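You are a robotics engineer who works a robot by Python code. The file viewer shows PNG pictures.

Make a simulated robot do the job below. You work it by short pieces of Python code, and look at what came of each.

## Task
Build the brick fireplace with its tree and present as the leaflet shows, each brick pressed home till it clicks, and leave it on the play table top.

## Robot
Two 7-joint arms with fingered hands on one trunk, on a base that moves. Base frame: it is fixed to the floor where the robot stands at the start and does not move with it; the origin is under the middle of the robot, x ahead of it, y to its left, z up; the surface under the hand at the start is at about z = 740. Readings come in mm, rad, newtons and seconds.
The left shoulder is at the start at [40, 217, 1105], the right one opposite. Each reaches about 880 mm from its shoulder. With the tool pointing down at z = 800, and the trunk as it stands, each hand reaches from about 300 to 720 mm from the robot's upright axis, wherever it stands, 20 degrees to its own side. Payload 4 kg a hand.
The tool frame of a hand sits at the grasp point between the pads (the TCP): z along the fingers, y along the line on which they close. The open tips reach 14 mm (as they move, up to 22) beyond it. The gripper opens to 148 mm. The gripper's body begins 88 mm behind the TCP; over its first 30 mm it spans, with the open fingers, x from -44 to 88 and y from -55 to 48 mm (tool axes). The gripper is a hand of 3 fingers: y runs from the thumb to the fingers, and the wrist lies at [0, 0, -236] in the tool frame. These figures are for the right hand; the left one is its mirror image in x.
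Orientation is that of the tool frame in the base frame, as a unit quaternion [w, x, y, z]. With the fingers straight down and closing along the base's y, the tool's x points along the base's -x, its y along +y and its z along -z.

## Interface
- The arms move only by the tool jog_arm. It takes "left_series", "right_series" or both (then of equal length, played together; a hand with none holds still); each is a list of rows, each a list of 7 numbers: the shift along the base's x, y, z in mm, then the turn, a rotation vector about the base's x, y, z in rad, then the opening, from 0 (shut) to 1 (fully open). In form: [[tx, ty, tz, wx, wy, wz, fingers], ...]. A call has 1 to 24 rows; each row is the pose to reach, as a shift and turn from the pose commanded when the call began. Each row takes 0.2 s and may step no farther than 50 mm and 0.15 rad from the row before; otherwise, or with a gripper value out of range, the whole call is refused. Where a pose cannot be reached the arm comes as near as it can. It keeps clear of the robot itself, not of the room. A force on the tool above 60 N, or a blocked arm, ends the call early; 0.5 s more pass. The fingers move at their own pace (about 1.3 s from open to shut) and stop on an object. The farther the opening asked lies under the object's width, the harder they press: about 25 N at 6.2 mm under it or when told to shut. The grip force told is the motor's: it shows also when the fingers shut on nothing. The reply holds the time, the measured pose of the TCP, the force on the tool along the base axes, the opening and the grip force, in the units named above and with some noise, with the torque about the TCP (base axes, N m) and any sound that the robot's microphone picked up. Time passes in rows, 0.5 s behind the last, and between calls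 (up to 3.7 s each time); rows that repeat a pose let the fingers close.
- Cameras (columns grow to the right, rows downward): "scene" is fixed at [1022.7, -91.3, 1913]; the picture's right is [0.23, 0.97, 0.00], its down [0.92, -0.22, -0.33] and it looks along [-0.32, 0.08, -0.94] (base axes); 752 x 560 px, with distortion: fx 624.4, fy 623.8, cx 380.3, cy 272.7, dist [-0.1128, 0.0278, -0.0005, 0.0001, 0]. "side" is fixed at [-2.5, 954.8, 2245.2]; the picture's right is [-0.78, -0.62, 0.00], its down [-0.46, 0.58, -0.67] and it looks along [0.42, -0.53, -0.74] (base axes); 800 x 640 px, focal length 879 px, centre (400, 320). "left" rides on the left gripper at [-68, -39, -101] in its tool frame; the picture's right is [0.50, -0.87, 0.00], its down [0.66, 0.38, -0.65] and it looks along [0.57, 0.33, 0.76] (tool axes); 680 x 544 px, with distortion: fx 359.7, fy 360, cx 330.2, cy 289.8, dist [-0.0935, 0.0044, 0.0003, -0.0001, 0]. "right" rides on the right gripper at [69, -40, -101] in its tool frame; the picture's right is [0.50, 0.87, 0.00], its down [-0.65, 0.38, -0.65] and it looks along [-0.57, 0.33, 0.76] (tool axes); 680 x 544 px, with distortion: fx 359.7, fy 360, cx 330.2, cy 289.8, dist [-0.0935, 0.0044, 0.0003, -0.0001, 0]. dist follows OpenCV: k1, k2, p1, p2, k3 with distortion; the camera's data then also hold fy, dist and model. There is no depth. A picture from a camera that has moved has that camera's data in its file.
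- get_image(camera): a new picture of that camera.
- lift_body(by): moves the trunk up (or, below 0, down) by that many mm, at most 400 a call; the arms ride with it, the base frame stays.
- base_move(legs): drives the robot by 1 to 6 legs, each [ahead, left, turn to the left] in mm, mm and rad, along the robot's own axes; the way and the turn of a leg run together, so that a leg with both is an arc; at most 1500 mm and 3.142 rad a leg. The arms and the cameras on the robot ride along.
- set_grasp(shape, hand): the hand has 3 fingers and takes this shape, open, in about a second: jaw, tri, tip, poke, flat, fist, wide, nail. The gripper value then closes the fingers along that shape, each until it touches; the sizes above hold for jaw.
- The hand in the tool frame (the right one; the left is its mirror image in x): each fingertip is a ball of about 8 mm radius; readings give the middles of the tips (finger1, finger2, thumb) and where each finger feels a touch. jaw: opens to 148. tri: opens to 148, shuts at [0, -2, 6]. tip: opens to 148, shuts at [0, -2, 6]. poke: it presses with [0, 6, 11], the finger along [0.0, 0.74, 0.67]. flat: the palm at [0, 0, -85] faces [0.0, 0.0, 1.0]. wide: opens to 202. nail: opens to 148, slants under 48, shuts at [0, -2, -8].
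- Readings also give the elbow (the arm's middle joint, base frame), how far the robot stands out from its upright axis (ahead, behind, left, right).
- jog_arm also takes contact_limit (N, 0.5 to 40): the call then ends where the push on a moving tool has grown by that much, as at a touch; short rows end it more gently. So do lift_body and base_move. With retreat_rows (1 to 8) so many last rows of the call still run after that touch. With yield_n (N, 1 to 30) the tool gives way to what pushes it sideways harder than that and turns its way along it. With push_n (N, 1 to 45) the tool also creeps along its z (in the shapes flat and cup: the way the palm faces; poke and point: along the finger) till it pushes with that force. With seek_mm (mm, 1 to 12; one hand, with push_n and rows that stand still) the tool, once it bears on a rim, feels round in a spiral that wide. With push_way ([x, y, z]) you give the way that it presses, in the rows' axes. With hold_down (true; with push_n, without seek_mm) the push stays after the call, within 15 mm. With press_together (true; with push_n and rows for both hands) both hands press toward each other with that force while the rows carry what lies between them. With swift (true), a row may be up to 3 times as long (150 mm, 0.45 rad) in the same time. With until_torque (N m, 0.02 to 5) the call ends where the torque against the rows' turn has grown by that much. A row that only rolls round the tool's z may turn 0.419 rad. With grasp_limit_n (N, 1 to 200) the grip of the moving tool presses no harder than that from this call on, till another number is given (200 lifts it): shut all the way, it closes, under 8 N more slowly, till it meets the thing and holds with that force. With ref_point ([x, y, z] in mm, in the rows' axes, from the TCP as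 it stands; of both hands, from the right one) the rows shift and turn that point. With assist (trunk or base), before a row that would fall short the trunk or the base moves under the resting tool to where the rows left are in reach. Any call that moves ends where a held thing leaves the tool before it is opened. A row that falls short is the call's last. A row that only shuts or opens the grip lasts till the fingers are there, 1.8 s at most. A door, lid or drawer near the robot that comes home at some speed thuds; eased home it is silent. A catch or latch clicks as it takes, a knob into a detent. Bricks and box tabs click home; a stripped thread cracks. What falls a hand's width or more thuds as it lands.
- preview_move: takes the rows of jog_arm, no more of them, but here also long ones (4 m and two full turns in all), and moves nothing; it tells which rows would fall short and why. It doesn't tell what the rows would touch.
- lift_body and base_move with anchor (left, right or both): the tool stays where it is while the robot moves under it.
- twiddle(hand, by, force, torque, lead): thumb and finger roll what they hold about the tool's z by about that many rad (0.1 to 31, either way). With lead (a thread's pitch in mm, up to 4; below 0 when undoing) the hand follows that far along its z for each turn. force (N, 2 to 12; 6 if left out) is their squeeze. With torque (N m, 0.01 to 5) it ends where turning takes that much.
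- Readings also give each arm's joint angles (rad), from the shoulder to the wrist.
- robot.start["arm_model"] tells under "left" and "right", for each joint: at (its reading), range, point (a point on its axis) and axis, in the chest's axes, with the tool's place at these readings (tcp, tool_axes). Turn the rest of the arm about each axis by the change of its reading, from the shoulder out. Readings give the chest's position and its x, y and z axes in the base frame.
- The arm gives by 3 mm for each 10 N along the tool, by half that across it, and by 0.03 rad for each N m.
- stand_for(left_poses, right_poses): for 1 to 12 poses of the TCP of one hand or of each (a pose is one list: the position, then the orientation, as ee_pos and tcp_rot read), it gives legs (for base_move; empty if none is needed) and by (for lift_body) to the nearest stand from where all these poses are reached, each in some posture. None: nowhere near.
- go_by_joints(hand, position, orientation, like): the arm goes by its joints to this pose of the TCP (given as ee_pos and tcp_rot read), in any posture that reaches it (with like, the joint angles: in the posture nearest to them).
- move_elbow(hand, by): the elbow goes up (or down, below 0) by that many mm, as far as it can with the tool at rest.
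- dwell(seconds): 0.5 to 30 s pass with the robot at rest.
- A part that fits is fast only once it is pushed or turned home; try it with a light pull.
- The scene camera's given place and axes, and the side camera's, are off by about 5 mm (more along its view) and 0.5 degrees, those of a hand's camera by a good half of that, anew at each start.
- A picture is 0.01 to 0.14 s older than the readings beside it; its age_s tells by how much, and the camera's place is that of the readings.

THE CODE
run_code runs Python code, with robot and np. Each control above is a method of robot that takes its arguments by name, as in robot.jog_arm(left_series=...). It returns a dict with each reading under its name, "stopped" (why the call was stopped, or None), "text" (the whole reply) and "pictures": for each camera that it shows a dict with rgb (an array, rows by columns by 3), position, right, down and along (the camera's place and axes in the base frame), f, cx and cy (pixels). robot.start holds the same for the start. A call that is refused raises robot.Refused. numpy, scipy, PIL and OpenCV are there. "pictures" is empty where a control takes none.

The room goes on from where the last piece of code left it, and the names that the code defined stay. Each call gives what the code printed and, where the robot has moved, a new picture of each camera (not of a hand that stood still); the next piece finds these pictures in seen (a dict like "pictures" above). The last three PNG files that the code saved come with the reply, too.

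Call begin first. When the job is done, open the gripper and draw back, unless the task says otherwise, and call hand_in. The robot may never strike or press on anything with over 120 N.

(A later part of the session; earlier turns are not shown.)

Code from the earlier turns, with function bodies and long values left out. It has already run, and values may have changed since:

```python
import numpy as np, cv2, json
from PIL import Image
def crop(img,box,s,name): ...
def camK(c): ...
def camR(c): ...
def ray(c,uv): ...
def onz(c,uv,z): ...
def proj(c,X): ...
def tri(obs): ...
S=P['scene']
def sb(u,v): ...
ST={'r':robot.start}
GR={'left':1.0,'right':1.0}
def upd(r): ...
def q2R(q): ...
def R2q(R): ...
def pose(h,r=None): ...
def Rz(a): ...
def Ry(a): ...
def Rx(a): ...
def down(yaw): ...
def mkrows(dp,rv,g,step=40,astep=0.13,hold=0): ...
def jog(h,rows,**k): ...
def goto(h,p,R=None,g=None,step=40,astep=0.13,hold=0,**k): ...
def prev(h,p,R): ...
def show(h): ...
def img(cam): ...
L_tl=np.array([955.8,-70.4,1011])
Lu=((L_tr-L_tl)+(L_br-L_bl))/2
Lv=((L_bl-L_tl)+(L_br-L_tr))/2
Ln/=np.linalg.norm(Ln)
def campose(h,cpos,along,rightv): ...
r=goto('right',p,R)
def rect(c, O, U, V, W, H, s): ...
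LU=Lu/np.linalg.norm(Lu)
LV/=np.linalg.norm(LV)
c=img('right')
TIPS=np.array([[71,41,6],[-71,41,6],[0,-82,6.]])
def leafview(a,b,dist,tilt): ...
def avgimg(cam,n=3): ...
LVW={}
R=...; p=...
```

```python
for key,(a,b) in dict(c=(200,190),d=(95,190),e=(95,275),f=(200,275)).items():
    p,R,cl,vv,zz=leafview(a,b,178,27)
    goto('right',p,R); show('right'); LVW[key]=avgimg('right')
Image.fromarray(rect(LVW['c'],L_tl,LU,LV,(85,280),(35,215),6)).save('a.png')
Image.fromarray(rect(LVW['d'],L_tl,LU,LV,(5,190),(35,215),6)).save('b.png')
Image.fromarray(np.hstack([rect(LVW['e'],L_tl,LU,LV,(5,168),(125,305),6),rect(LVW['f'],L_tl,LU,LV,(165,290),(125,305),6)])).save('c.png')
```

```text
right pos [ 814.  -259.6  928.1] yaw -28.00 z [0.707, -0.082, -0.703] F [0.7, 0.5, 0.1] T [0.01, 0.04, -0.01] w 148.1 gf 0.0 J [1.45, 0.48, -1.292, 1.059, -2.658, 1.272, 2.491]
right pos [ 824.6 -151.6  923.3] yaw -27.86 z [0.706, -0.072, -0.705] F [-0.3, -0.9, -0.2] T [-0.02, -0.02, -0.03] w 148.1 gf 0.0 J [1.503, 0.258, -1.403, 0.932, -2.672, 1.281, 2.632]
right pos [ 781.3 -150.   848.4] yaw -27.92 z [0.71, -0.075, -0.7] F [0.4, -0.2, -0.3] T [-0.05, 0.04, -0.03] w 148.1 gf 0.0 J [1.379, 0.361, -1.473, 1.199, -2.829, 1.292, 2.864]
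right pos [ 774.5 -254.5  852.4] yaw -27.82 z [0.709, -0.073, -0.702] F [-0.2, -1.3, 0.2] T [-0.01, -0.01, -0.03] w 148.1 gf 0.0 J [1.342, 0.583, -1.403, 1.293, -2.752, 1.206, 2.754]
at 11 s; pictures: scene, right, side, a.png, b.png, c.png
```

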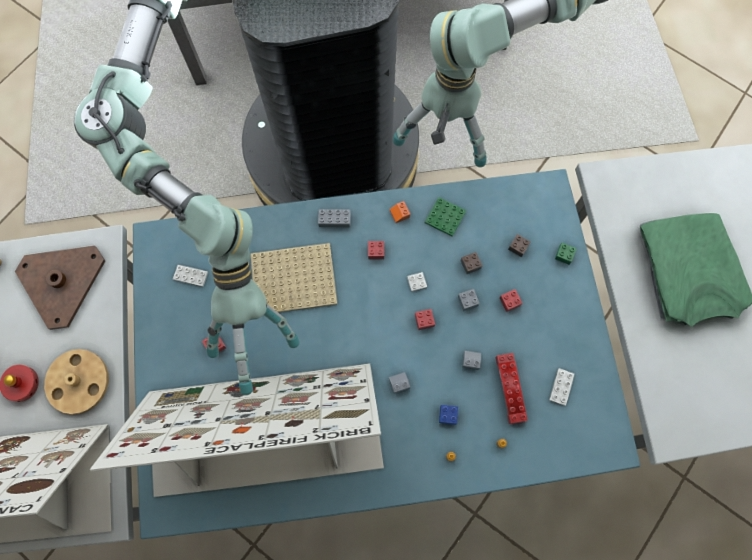

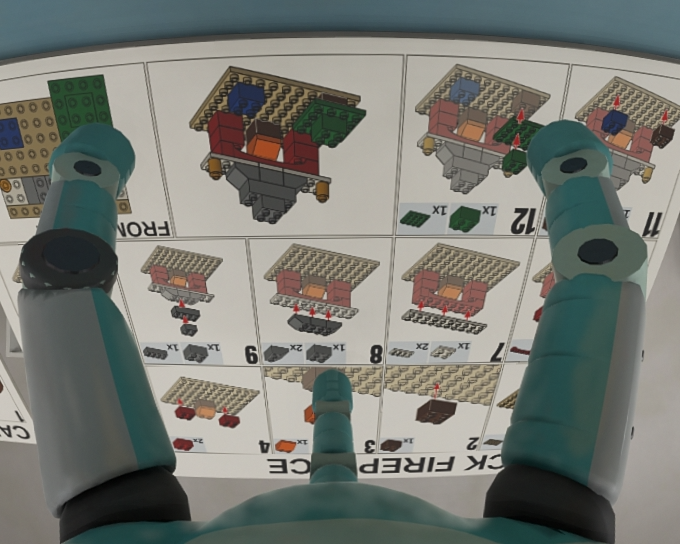

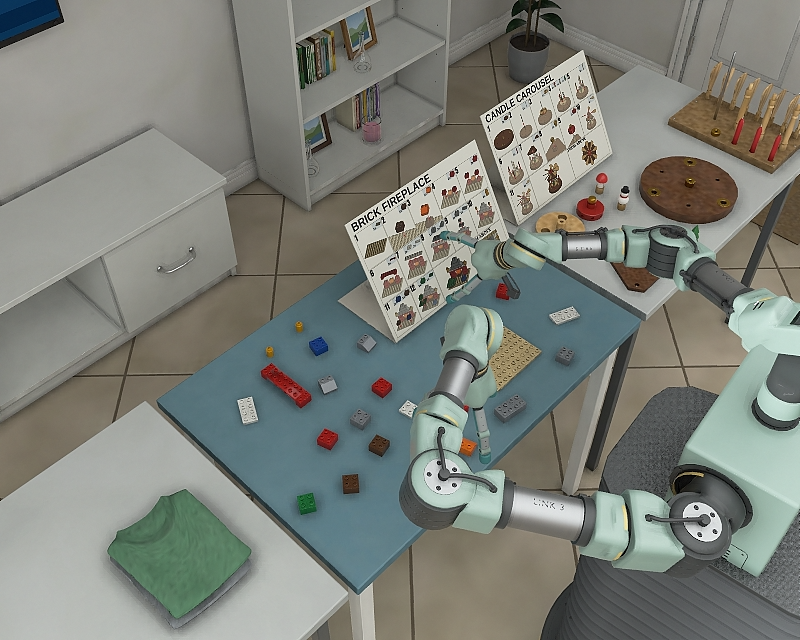

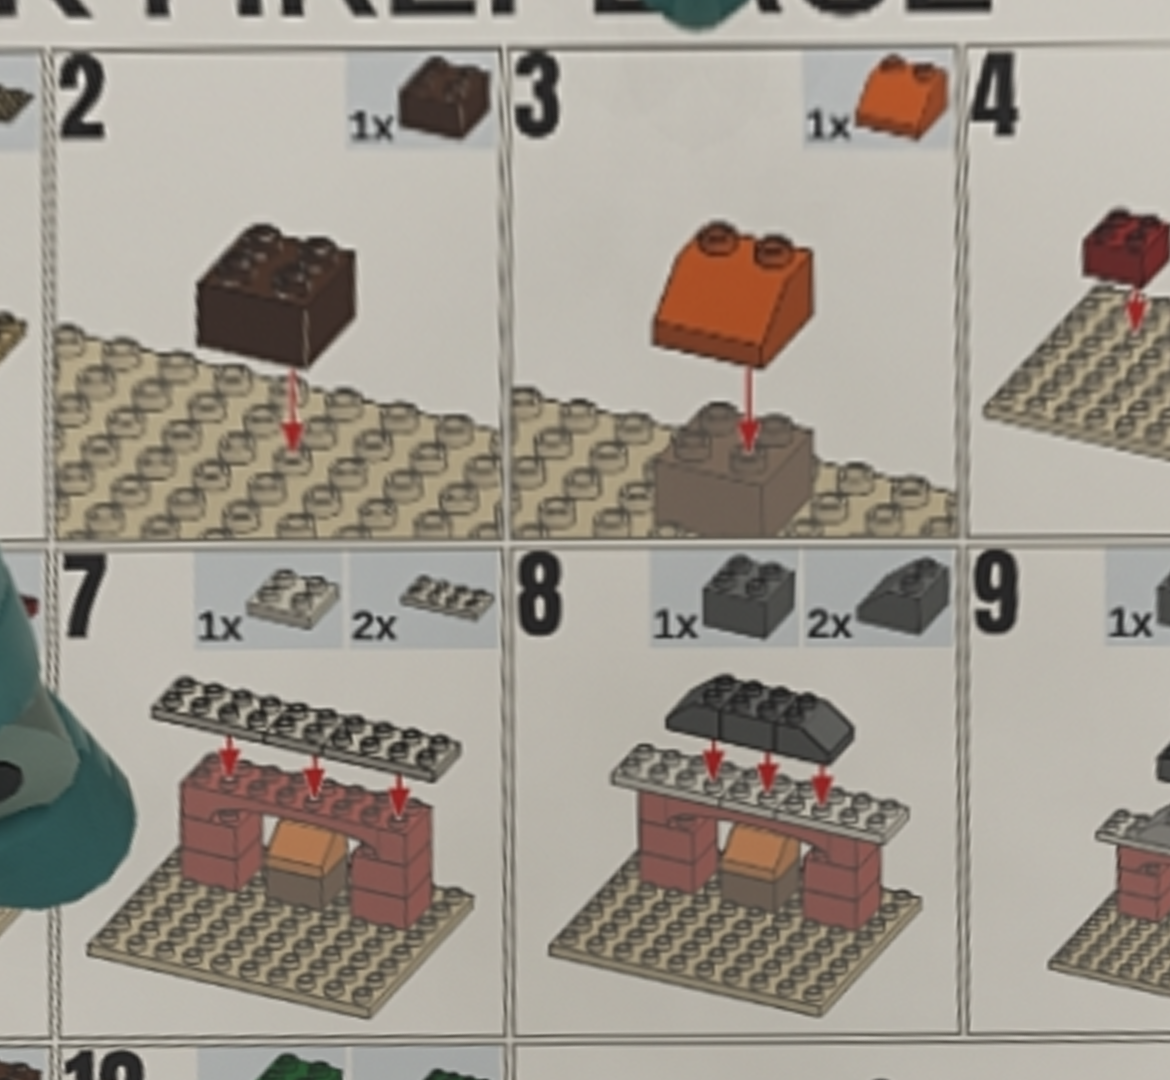

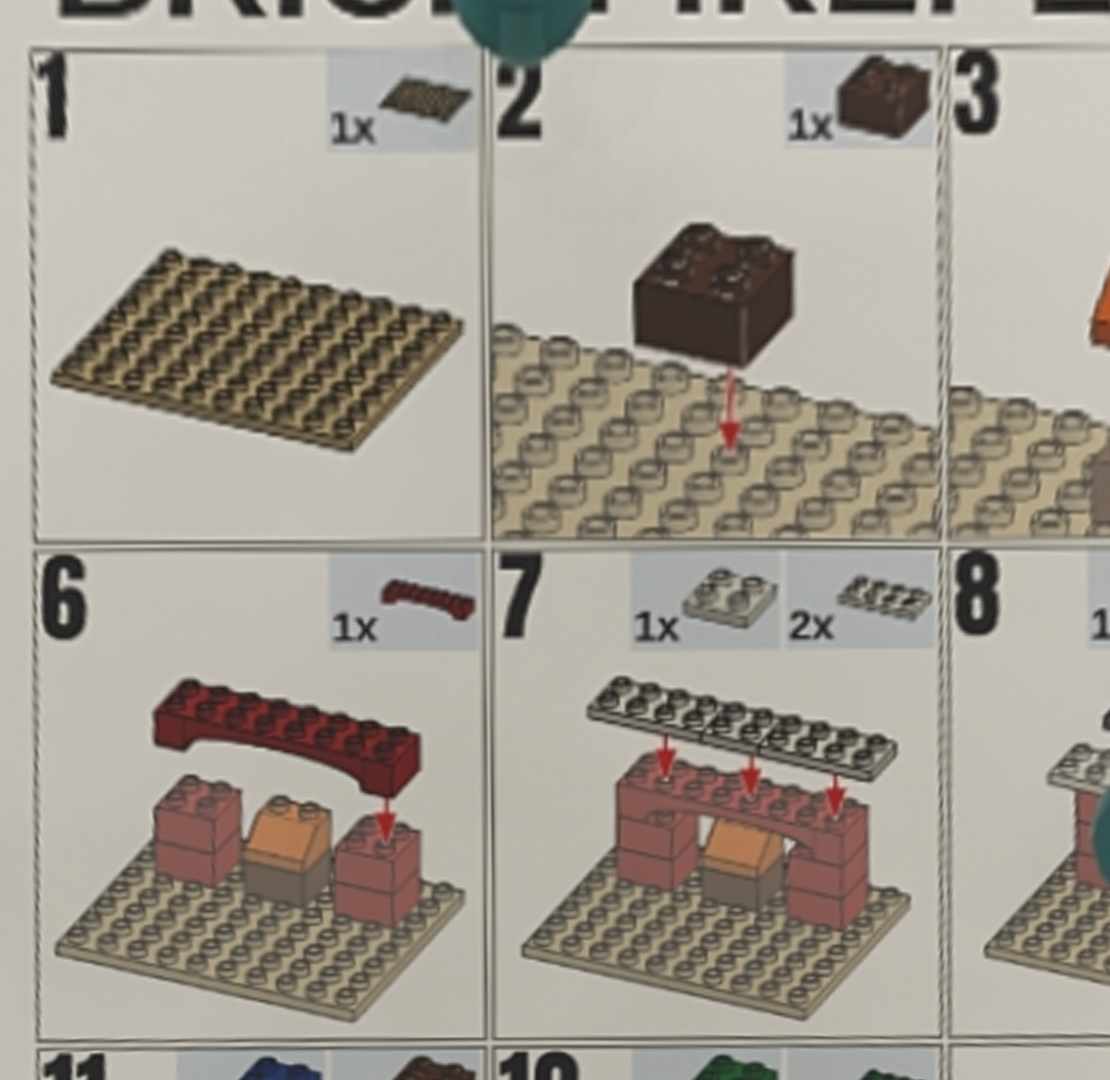

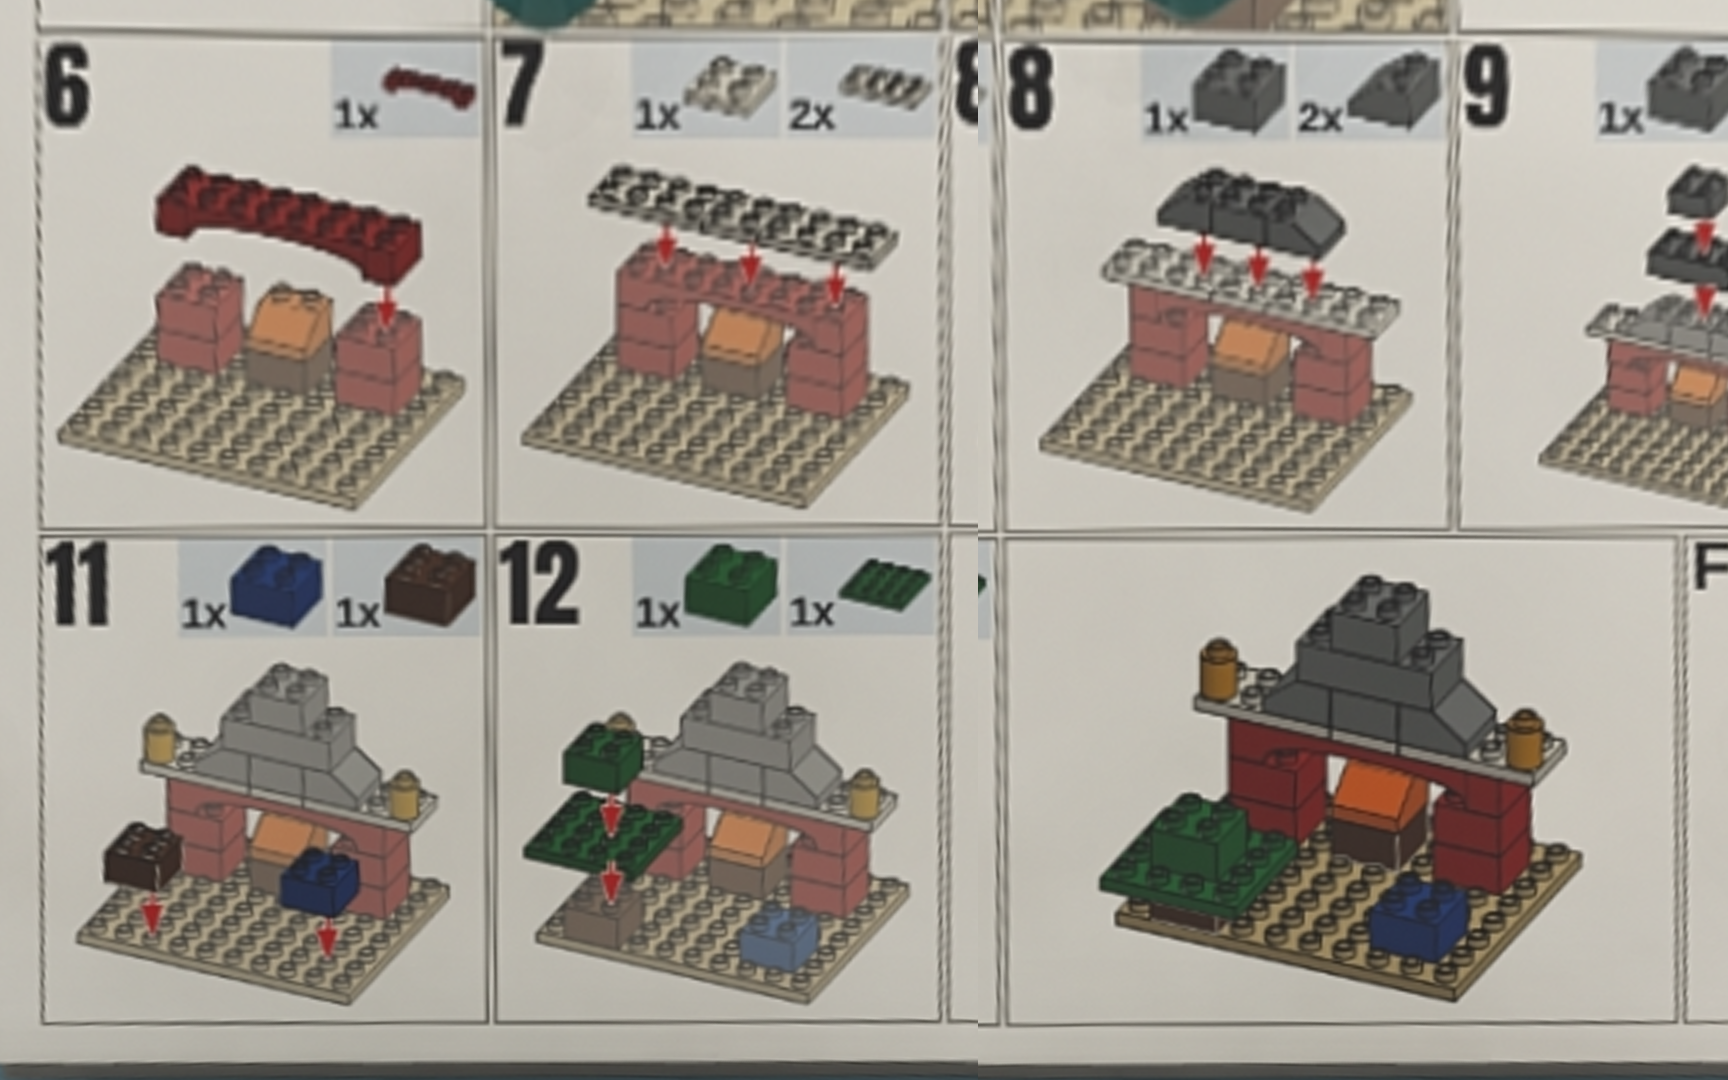

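```python
p,R=pose('right')
goto('right',p+np.array([-100,0,60]),R)
goto('right',[560,-200,900],down(0)); show('right')
FT={}
for sh in ['jaw','tri','tip','nail']:
    upd(robot.set_grasp(shape=sh,hand='right')); GR['right']=1
    for g in [0.7,0.5,0.4,0.3,0.22,0.15,0.1,0.0]:
        r=jog('right',[[0,0,0,0,0,0,g]]*2)
        print(sh,g,r['right_grip_width'],r['right_grip_force'],r['right_fingertips'])
        if g==0.22: FT[sh]=img('right')
Image.fromarray(np.vstack([np.hstack([FT['jaw']['rgb'],FT['tri']['rgb']]),np.hstack([FT['tip']['rgb'],FT['nail']['rgb']])])).save('a.png')
```

```text
right pos [ 561.8 -201.   900.6] yaw 0.23 z [-0.002, -0.002, -1.0] F [-1.0, 0.5, -0.8] T [0.01, -0.04, 0.01] w 148.1 gf 0.0 J [1.709, 0.627, -1.658, 1.567, -2.082, 1.888, 1.899]
jaw 0.7 104.2 0.1 [[51.7, 30.0, 6.5], [-51.7, 29.5, 6.8], [0.9, -60.1, 6.6]]
jaw 0.5 73.2 0.1 [[38.4, 21.7, 5.7], [-38.7, 22.3, 6.0], [0.1, -44.3, 6.5]]
jaw 0.4 57.4 0.1 [[31.1, 17.6, 6.6], [-31.7, 17.3, 6.4], [0.6, -38.1, 6.4]]
jaw 0.3 42.8 0.0 [[25.5, 15.0, 5.7], [-25.1, 15.2, 5.1], [-0.7, -29.5, 6.3]]
jaw 0.22 32.2 0.0 [[20.6, 11.8, 6.9], [-20.1, 12.0, 6.0], [-0.1, -22.9, 5.7]]
jaw 0.15 22.2 0.0 [[14.7, 9.2, 5.3], [-15.0, 9.5, 4.8], [0.1, -17.8, 4.8]]
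jaw 0.1 13.3 0.1 [[12.3, 6.8, 5.9], [-12.0, 7.0, 6.0], [0.0, -14.5, 5.9]]
jaw 0.0 0.0 25.0 [[4.6, 4.0, 6.4], [-5.1, 3.5, 6.0], [0.5, -5.4, 6.4]]
tri 0.7 103.6 0.0 [[51.4, 30.1, 6.0], [-50.9, 30.1, 6.9], [-0.8, -59.6, 5.5]]
tri 0.5 73.6 0.1 [[38.0, 22.7, 6.9], [-37.8, 21.8, 5.7], [0.3, -45.0, 5.6]]
tri 0.4 59.2 0.0 [[31.6, 19.2, 6.1], [-32.3, 18.8, 6.3], [0.1, -37.7, 6.4]]
tri 0.3 44.0 0.1 [[25.0, 15.3, 6.2], [-24.2, 14.9, 4.6], [-0.2, -29.5, 6.5]]
tri 0.22 33.6 0.1 [[20.0, 11.7, 5.9], [-21.2, 12.5, 5.5], [0.0, -23.8, 5.7]]
tri 0.15 23.3 0.0 [[16.1, 9.6, 5.8], [-15.6, 9.6, 5.2], [0.1, -19.4, 5.9]]
tri 0.1 15.8 0.0 [[12.1, 6.7, 4.6], [-13.0, 6.6, 5.1], [0.4, -14.9, 4.9]]
tri 0.0 0.0 25.5 [[5.0, 3.4, 5.3], [-5.2, 2.1, 5.2], [-0.6, -6.0, 4.4]]
tip 0.7 102.9 0.0 [[51.2, 29.9, 6.6], [-51.7, 28.9, 6.5], [0.6, -59.9, 6.3]]
tip 0.5 73.6 0.1 [[38.9, 22.5, 6.2], [-38.7, 22.4, 6.3], [-0.8, -44.8, 6.3]]
tip 0.4 58.0 0.1 [[32.2, 17.6, 5.8], [-32.3, 19.2, 5.5], [0.1, -37.0, 5.9]]
tip 0.3 43.6 0.1 [[24.4, 14.2, 5.0], [-24.4, 14.2, 5.0], [0.6, -28.5, 6.1]]
tip 0.22 32.9 0.1 [[19.3, 11.0, 5.1], [-18.9, 10.1, 5.4], [-0.2, -23.5, 5.5]]
tip 0.15 21.0 0.1 [[16.2, 8.9, 5.8], [-15.6, 9.0, 5.7], [-0.2, -18.2, 5.8]]
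tip 0.1 16.3 0.1 [[12.5, 6.6, 5.1], [-11.8, 6.8, 4.7], [-0.7, -15.8, 4.4]]
tip 0.0 0.0 25.4 [[4.5, 2.4, 6.7], [-4.9, 3.0, 6.5], [-0.3, -4.3, 6.0]]
nail 0.7 100.3 0.0 [[51.4, 29.7, 5.9], [-50.5, 30.1, 6.1], [0.8, -59.7, 5.8]]
nail 0.5 72.6 0.1 [[38.9, 22.0, 5.6], [-38.1, 22.1, 5.5], [-0.2, -43.8, 5.6]]
nail 0.4 58.6 0.0 [[28.4, 15.9, -2.5], [-27.4, 16.0, -1.3], [0.0, -33.4, -0.8]]
nail 0.3 46.3 0.0 [[26.7, 15.5, -7.8], [-26.1, 15.3, -7.7], [0.3, -30.3, -7.7]]
nail 0.22 32.4 0.1 [[21.2, 11.5, -8.7], [-21.6, 12.0, -9.1], [0.2, -24.9, -7.8]]
nail 0.15 21.7 0.0 [[16.9, 8.8, -7.6], [-15.8, 8.9, -8.4], [0.2, -18.9, -8.6]]
nail 0.1 13.6 0.1 [[13.8, 6.7, -7.1], [-13.0, 6.6, -8.4], [0.3, -15.1, -8.6]]
nail 0.0 0.0 25.5 [[6.1, 3.3, -8.8], [-4.8, 4.2, -7.6], [0.5, -5.2, -8.2]]
at 60 s; pictures: scene, right, side, a.png
```

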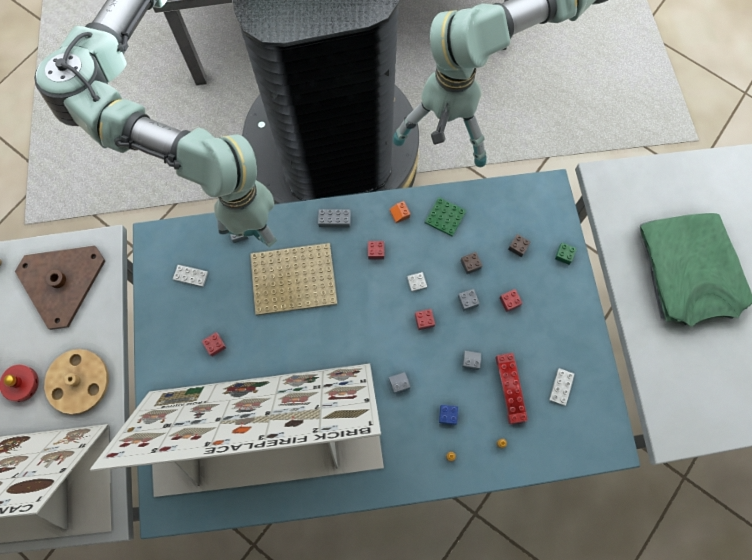

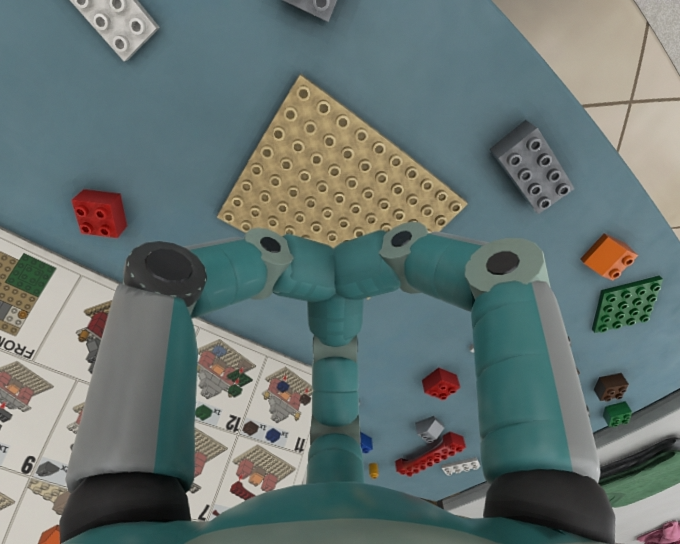

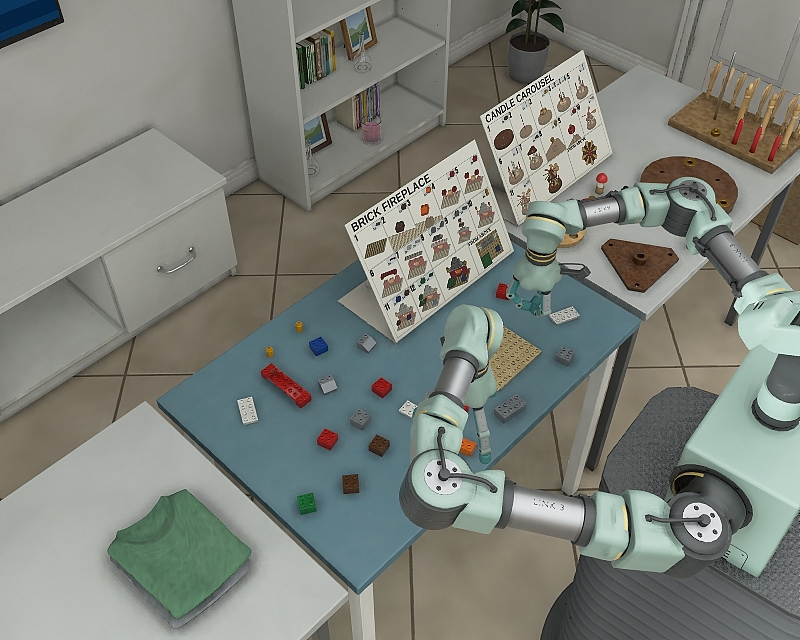

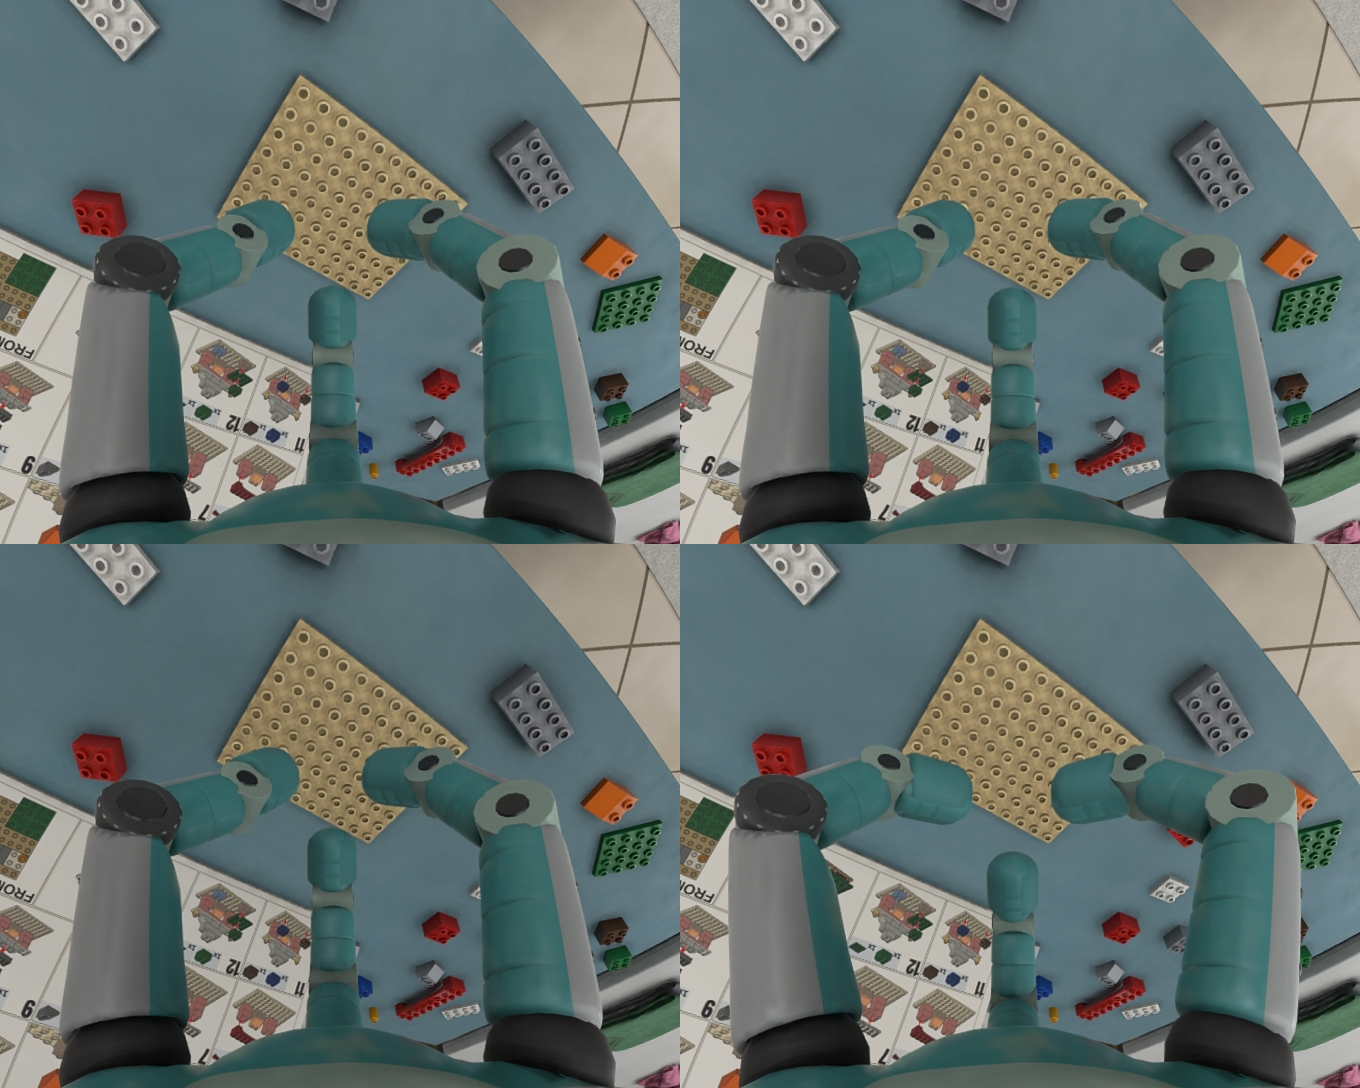

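```python
upd(robot.set_grasp(shape='jaw',hand='right')); GR['right']=1
def snap(h,n=2):
    c=avgimg(h,n); p,R=pose(h); c['tp']=p; c['tR']=R; c['J']=np.array(ST['r'][h+'_joint angles']); return c
CAL=[]
for (x,y,z,yaw) in [(610,-165,830,0),(610,-160,790,-30)]:
    goto('right',[x,y,z],down(yaw),hold=1); show('right'); CAL.append(snap('right'))
crop(CAL[-1]['rgb'],(130,0,550,330),3,'a.png')
for i in range(3):
    r=upd(robot.dwell(seconds=0.5)); c=img('right'); p,R=pose('right'); print(p,c['position'],R.T@(c['position']-p),r['right_tcp_rot'],c['along'].tolist(),r['right_joint angles'])
print(robot.get_image(camera='right').keys())
```

```text
right pos [ 608.1 -164.5  830.3] yaw 0.23 z [-0.002, -0.002, -1.0] F [0.2, -0.5, -0.3] T [0.02, -0.02, 0.02] w 147.0 gf 0.0 J [1.569, 0.456, -1.667, 1.297, -2.108, 1.766, 1.861]
right pos [ 611.7 -160.6  791.5] yaw -30.13 z [0.001, 0.004, -1.0] F [0.4, 0.0, -0.5] T [-0.01, 0.02, 0.02] w 147.0 gf 0.0 J [1.468, 0.436, -1.602, 1.255, -2.189, 1.749, 2.381]
[ 611.7 -160.8  791.6] [ 533.5 -160.1  894.4] [  68.09  -38.25 -102.88] [0.0, 0.26, 0.966, 0.002] [0.6543, 0.0025, -0.7563] [1.468, 0.438, -1.602, 1.255, -2.189, 1.749, 2.381]
[ 611.7 -160.7  791.5] [ 533.5 -160.1  894.4] [  68.04  -38.34 -102.98] [0.0, 0.26, 0.966, 0.002] [0.6542, 0.0025, -0.7563] [1.468, 0.436, -1.602, 1.255, -2.189, 1.749, 2.381]
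[ 611.7 -160.7  791.5] [ 533.5 -160.1  894.3] [  68.04  -38.34 -102.88] [0.0, 0.26, 0.966, 0.002] [0.6542, 0.0026, -0.7563] [1.468, 0.436, -1.602, 1.255, -2.189, 1.749, 2.381]
dict_keys(['stopped', 'text', 'taken', 'pictures'])
at 66 s; pictures: scene, right, side, a.png
```

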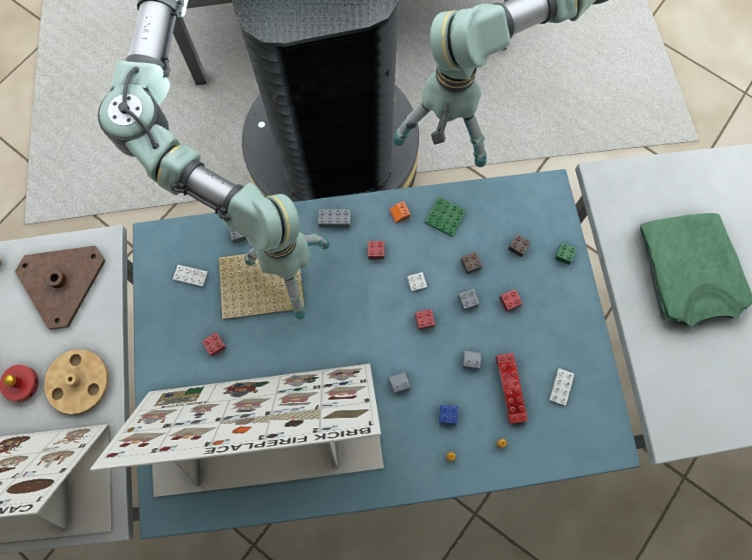

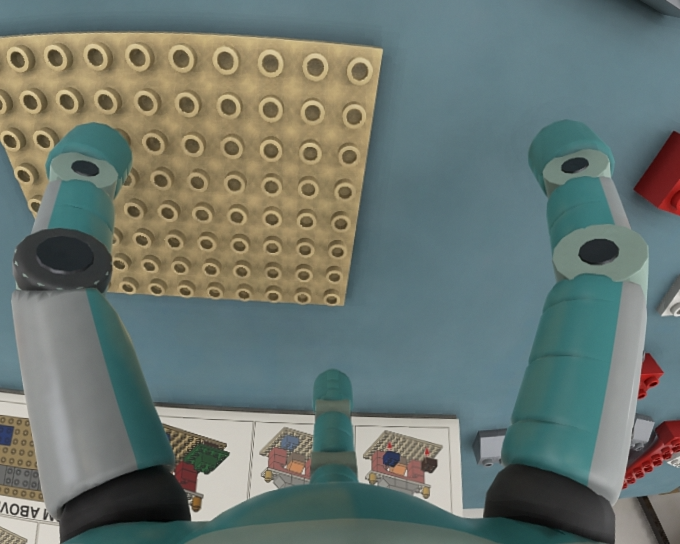

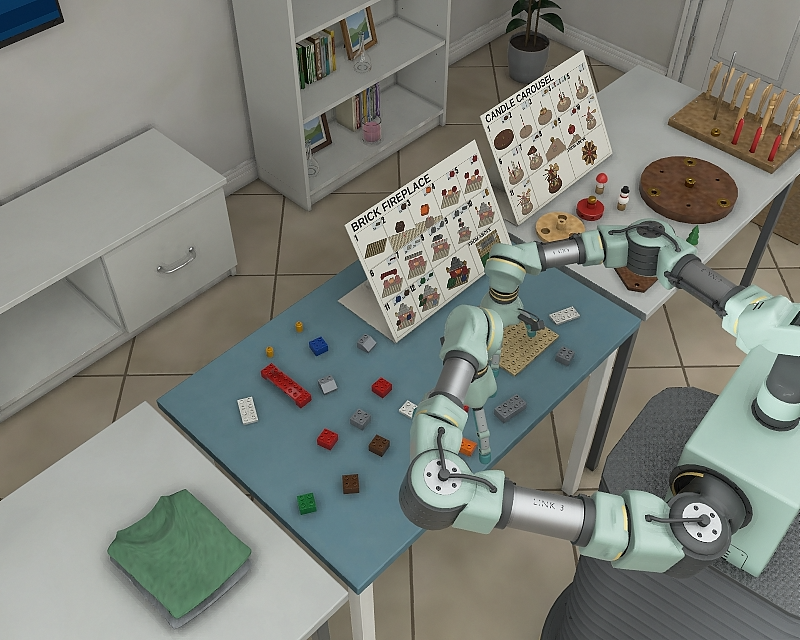

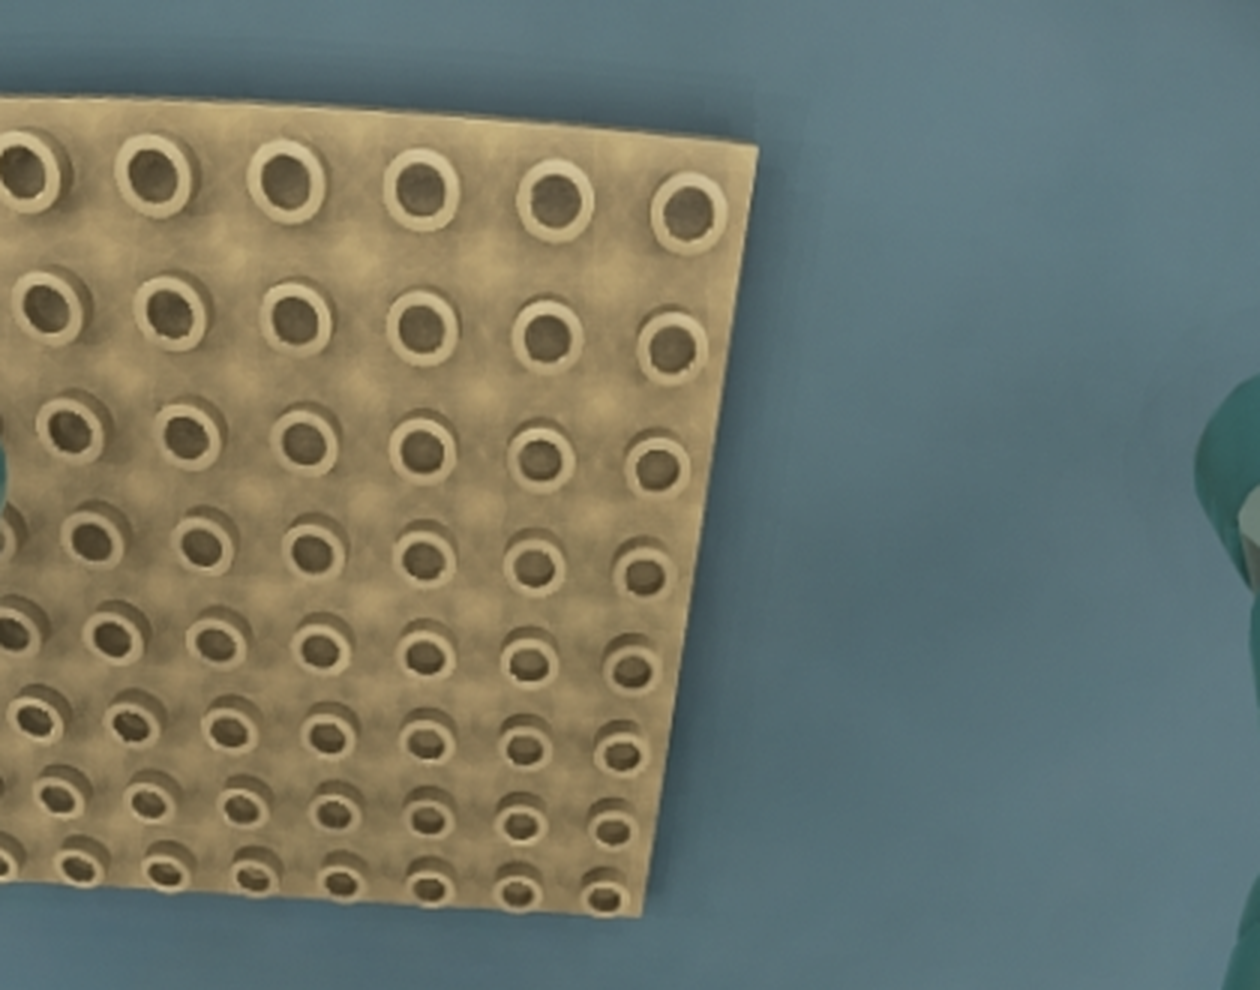

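```python
def topview(c,xr,yr,z,s):
    # picture: up = +x, left = +y
    return rect(c,np.array([xr[1],yr[1],z]),np.array([0,-1.,0]),np.array([-1.,0,0]),(0,yr[1]-yr[0]),(0,xr[1]-xr[0]),s)
Image.fromarray(np.hstack([topview(c,(480,720),(-340,-50),750,1.6) for c in [FT['jaw'],CAL[0],CAL[1]]])).save('a.png')
s2=img('scene')
d=np.abs(s2['rgb'].astype(int)-S['rgb'].astype(int)).max(2)
Image.fromarray(np.clip(d*4,0,255).astype(np.uint8)).save('b.png')
print(ST['r']['text'])
```

```text
time_s: 66.1
left_ee_pos: [478.6, 161.6, 965.6]
left_tcp_rot: [0.001, 0.001, 1.0, 0.002]
left_contact_force: [-0.4, 0.6, 0.1]
left_mean force: [-0.1, -0.29, 0.22]
left_ft_torque: [-0.02, -0.05, 0.01]
left_grip_width: 148.0
left_grip_force: 0.0
left_shape: jaw
left_fingertips: [[-70.7, 40.8, 5.2], [71.2, 40.9, 6.1], [0.5, -82.0, 5.9]]
left_joint angles: [1.817, 0.649, -1.566, 1.885, -2.035, 2.028, -1.002]
left_elbow: [339.9, 413.4, 1178.8]
right_ee_pos: [611.7, -160.7, 791.5]
right_tcp_rot: [0.0, 0.26, 0.966, 0.002]
right_contact_force: [-0.5, -0.1, 0.0]
right_mean force: [0.56, -0.32, -0.1]
right_ft_torque: [0.01, 0.02, 0.0]
right_grip_width: 147.0
right_grip_force: 0.1
right_shape: jaw
right_fingertips: [[71.5, 41.0, 5.8], [-70.5, 40.6, 5.1], [-0.4, -83.3, 4.9]]
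right_joint angles: [1.468, 0.436, -1.602, 1.255, -2.189, 1.749, 2.381]
right_elbow: [380.2, -345.6, 1071.0]
trunk travel left (down, up): [-275.0, 231.0]
robot x, y, heading: [-1.2, -1.4, -0.001]
stands out: [703.0, 275.0, 475.0, 413.0]
chest position: [21.2, 1.2, 1105.1]
chest axes: [[0.9998, 0.0, -0.0194], [0.0, 1.0, -0.0002], [0.0194, 0.0002, 0.9998]]
at 66 s; pictures: a.png, b.png
```

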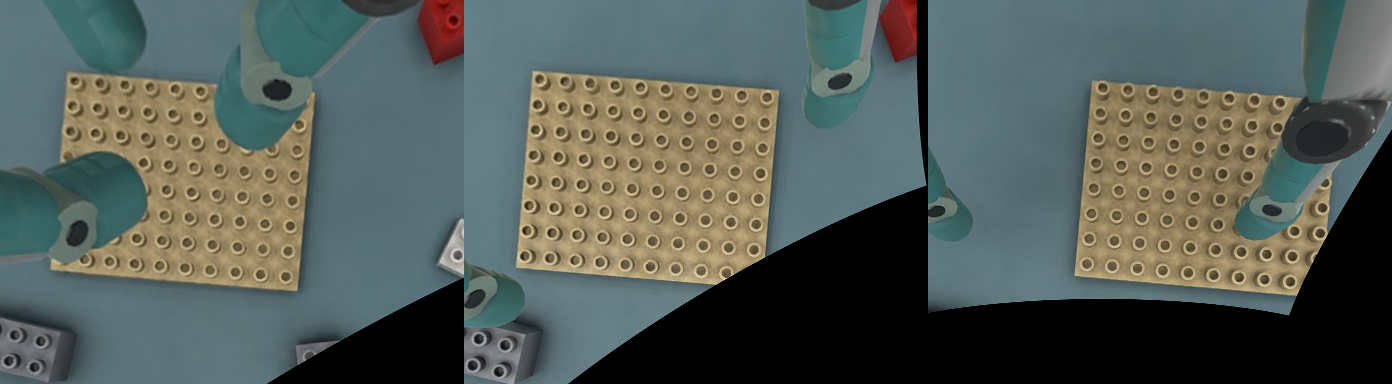

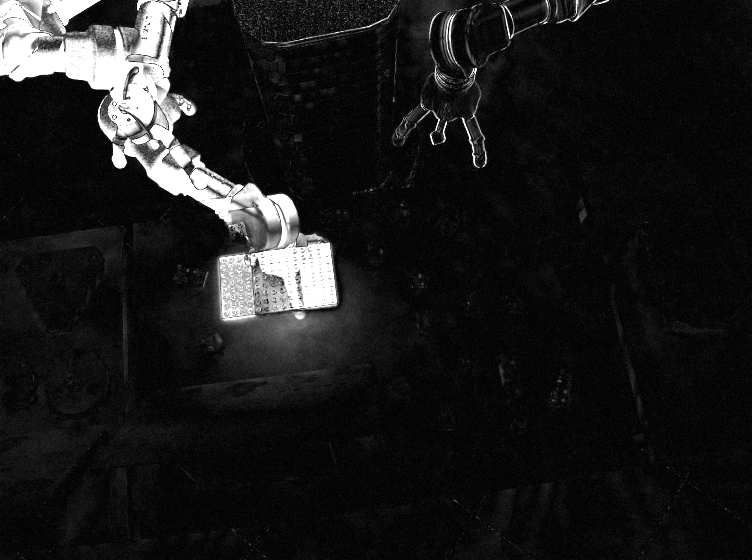

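```python
from scipy.optimize import least_squares
from scipy import ndimage as ndi
PIT=16.0
def ringT(s,ri=3.1,ro=4.7,w=1.0):
    n=int(np.ceil((ro+w+0.3)*s)); y,x=np.mgrid[-n:n+1,-n:n+1]/s; r=np.hypot(x,y)
    sm=lambda a,b: np.clip((r-a)*s+.5,0,1)*np.clip((b-r)*s+.5,0,1)
    A=sm(ri,ro);I=sm(ri-w,ri);O=sm(ro,ro+w)
    T=A/A.sum()-0.55*I/I.sum()-0.45*O/O.sum()
    return T.astype(np.float32),((A+I+O)>0.01).astype(np.float32)
def gray(c,mode=None):
    g=c['rgb'].astype(np.float32)
    return g.mean(2) if mode is None else g@np.array(mode,np.float32)
def rectg(c,G,O,U,V,half,s):
    n=int(round(half*s)); a=np.arange(-n,n+1)/s; A,B=np.meshgrid(a,a); X=O+A[...,None]*U+B[...,None]*V
    uv=proj(c,X.reshape(-1,3)).reshape(A.shape+(2,)).astype(np.float32)
    ok=(uv[...,0].min()>1)and(uv[...,1].min()>1)and(uv[...,0].max()<G.shape[1]-2)and(uv[...,1].max()<G.shape[0]-2)
    return cv2.remap(G,uv[...,0],uv[...,1],cv2.INTER_CUBIC,borderMode=cv2.BORDER_REPLICATE),ok
SS=6; TPL,TMSK=ringT(SS)
def findstud(c,G,X,search=4,U=np.array([1.,0,0]),V=np.array([0,1.,0])):
    q=(X-c['position'])@camR(c)
    if q[2]<30 or abs(q[0]/q[2])>1.15 or abs(q[1]/q[2])>1.0: return None
    n=TPL.shape[0]//2; half=n/SS+search
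    pa,ok=rectg(c,G,X,U,V,half,SS)
    uv=proj(c,X)
    if not(8<uv[0]<G.shape[1]-8 and 8<uv[1]<G.shape[0]-8): return None
    cc=cv2.matchTemplate(pa,TPL,cv2.TM_CCORR)
    N=TMSK.sum(); m1=cv2.matchTemplate(pa,TMSK,cv2.TM_CCORR)/N; m2=cv2.matchTemplate(pa*pa,TMSK,cv2.TM_CCORR)/N
    nc=cc/(np.sqrt(np.maximum(m2-m1*m1,1.0)*N)*np.linalg.norm(TPL))
    j,i=np.unravel_index(np.argmax(nc),nc.shape)
    if min(i,j)==0 or i==nc.shape[1]-1 or j==nc.shape[0]-1: return None
    dx=0.5*(nc[j,i-1]-nc[j,i+1])/(nc[j,i-1]-2*nc[j,i]+nc[j,i+1]); dy=0.5*(nc[j-1,i]-nc[j+1,i])/(nc[j-1,i]-2*nc[j,i]+nc[j+1,i])
    m=(nc.shape[0]-1)/2; Y=X+U*(i+dx-m)/SS+V*(j+dy-m)/SS
    return proj(c,Y),float(nc[j,i]),Y
def grid(nu,nv): return np.array([[(i-(nu-1)/2)*PIT,(j-(nv-1)/2)*PIT,0] for i in range(nu) for j in range(nv)])
# plate frame: u to the model's right (seen from the robot: -y), v to the back (+x)
c=CAL[1]
a=onz(c,(359,71),750); b=onz(c,(21,57),750); d=onz(c,(331,299),750); print(a,b,d,np.linalg.norm(a-b)/8,np.linalg.norm(a-d)/7)
G=gray(c); pa,_=rectg(c,G,onz(c,(270,108),750),np.array([1.,0,0]),np.array([0,1.,0]),8,20)
yy,xx=np.mgrid[-160:161,-160:161]/20; f=findstud(c,G,onz(c,(270,108),750)); print(f)
pa,_=rectg(c,G,f[2],np.array([1.,0,0]),np.array([0,1.,0]),8,20); rr=np.hypot(xx,yy)
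print([(round(r_,1),int(pa[(abs(rr-r_)<.1)].mean())) for r_ in np.arange(2,6.1,.2)])
for (x,y,z,yaw,tx,ty) in [(610,-225,800,-30,0,0),(630,-225,850,-30,0,0),(600,-215,800,20,0,0),(590,-200,800,60,0,0),(600,-240,800,-60,0,0),(610,-225,820,-30,0,15),(590,-225,820,-30,0,-15),(610,-225,820,-30,15,0),(610,-225,820,-30,-15,0),(610,-225,900,-30,0,0)]:
    goto('right',[x,y,z],Rx(tx)@Ry(ty)@down(yaw),hold=1); show('right'); CAL.append(snap('right'))
Image.fromarray(np.vstack([np.hstack([k['rgb'][::2,::2] for k in CAL[i:i+4]]) for i in (0,4,8)])).save('a.png')
```

```text
[ 555.33 -149.07  750.  ] [ 543.67 -274.02  750.  ] [ 665.05 -159.05  750.  ] 15.68600287873154 15.738899750609153
(array([270.03, 109.43]), 0.8733685612678528, array([ 568.41, -182.07,  750.  ]))
[(np.float64(2.0), 82), (np.float64(2.2), 79), (np.float64(2.4), 77), (np.float64(2.6), 81), (np.float64(2.8), 99), (np.float64(3.0), 127), (np.float64(3.2), 151), (np.float64(3.4), 161), (np.float64(3.6), 163), (np.float64(3.8), 162), (np.float64(4.0), 162), (np.float64(4.2), 159), (np.float64(4.4), 148), (np.float64(4.6), 130), (np.float64(4.8), 116), (np.float64(5.0), 111), (np.float64(5.2), 112), (np.float64(5.4), 116), (np.float64(5.6), 119), (np.float64(5.8), 121), (np.float64(6.0), 123)]
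right pos [ 609.5 -221.5  799.2] yaw -30.02 z [-0.002, -0.006, -1.0] F [-0.7, 0.0, 0.7] T [-0.01, 0.04, -0.02] w 147.0 gf 0.1 J [1.487, 0.557, -1.614, 1.285, -2.171, 1.754, 2.288]
right pos [ 631.2 -226.5  851.1] yaw -30.13 z [-0.003, 0.003, -1.0] F [0.5, 0.2, 0.7] T [-0.01, 0.02, 0.03] w 147.0 gf 0.0 J [1.585, 0.52, -1.625, 1.175, -2.128, 1.834, 2.171]
right pos [ 600.  -216.3  800.1] yaw 19.92 z [0.001, 0.004, -1.0] F [-0.3, 0.8, -0.2] T [0.02, 0.0, 0.02] w 147.0 gf 0.1 J [1.532, 0.572, -1.703, 1.351, -2.087, 1.674, 1.501]
right pos [ 588.6 -199.9  798.4] yaw 59.90 z [-0.0, 0.004, -1.0] F [-0.6, -0.4, 0.2] T [-0.01, -0.02, 0.01] w 147.0 gf 0.1 J [1.571, 0.559, -1.773, 1.401, -2.028, 1.618, 0.883]
right pos [ 601.  -241.1  799.8] yaw -59.84 z [-0.004, 0.0, -1.0] F [0.8, -0.5, -0.7] T [0.03, -0.02, -0.02] w 147.0 gf 0.0 J [1.445, 0.609, -1.536, 1.33, -2.241, 1.81, 2.772]
right pos [ 609.6 -224.1  819.7] yaw -29.18 z [-0.264, 0.001, -0.964] F [0.4, -0.4, -0.1] T [0.02, 0.0, 0.01] w 147.0 gf 0.0 J [1.552, 0.368, -1.73, 0.833, -2.044, 2.04, 1.869]
right pos [ 590.2 -226.7  821.3] yaw -28.94 z [0.266, -0.001, -0.964] F [-0.5, -0.6, 0.3] T [0.0, 0.0, 0.0] w 147.0 gf 0.0 J [1.463, 0.737, -1.559, 1.721, -2.396, 1.637, 2.621]
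right pos [ 610.  -223.8  819.4] yaw -31.06 z [-0.002, 0.259, -0.966] F [-0.5, -0.7, 0.6] T [0.0, 0.01, 0.02] w 147.0 gf 0.0 J [1.428, 0.663, -1.459, 1.271, -1.983, 1.674, 2.169]
right pos [ 610.3 -224.9  818.9] yaw -30.86 z [0.001, -0.263, -0.965] F [0.1, 0.5, -0.5] T [-0.02, 0.0, 0.01] w 147.0 gf 0.1 J [1.599, 0.438, -1.789, 1.281, -2.29, 1.902, 2.337]
right pos [ 610.  -224.9  900.1] yaw -30.02 z [-0.0, 0.006, -1.0] F [0.5, -0.1, 0.6] T [0.0, 0.0, -0.01] w 147.0 gf 0.1 J [1.679, 0.572, -1.632, 1.304, -2.11, 1.916, 2.203]
at 83 s; pictures: scene, right, side, a.png
```

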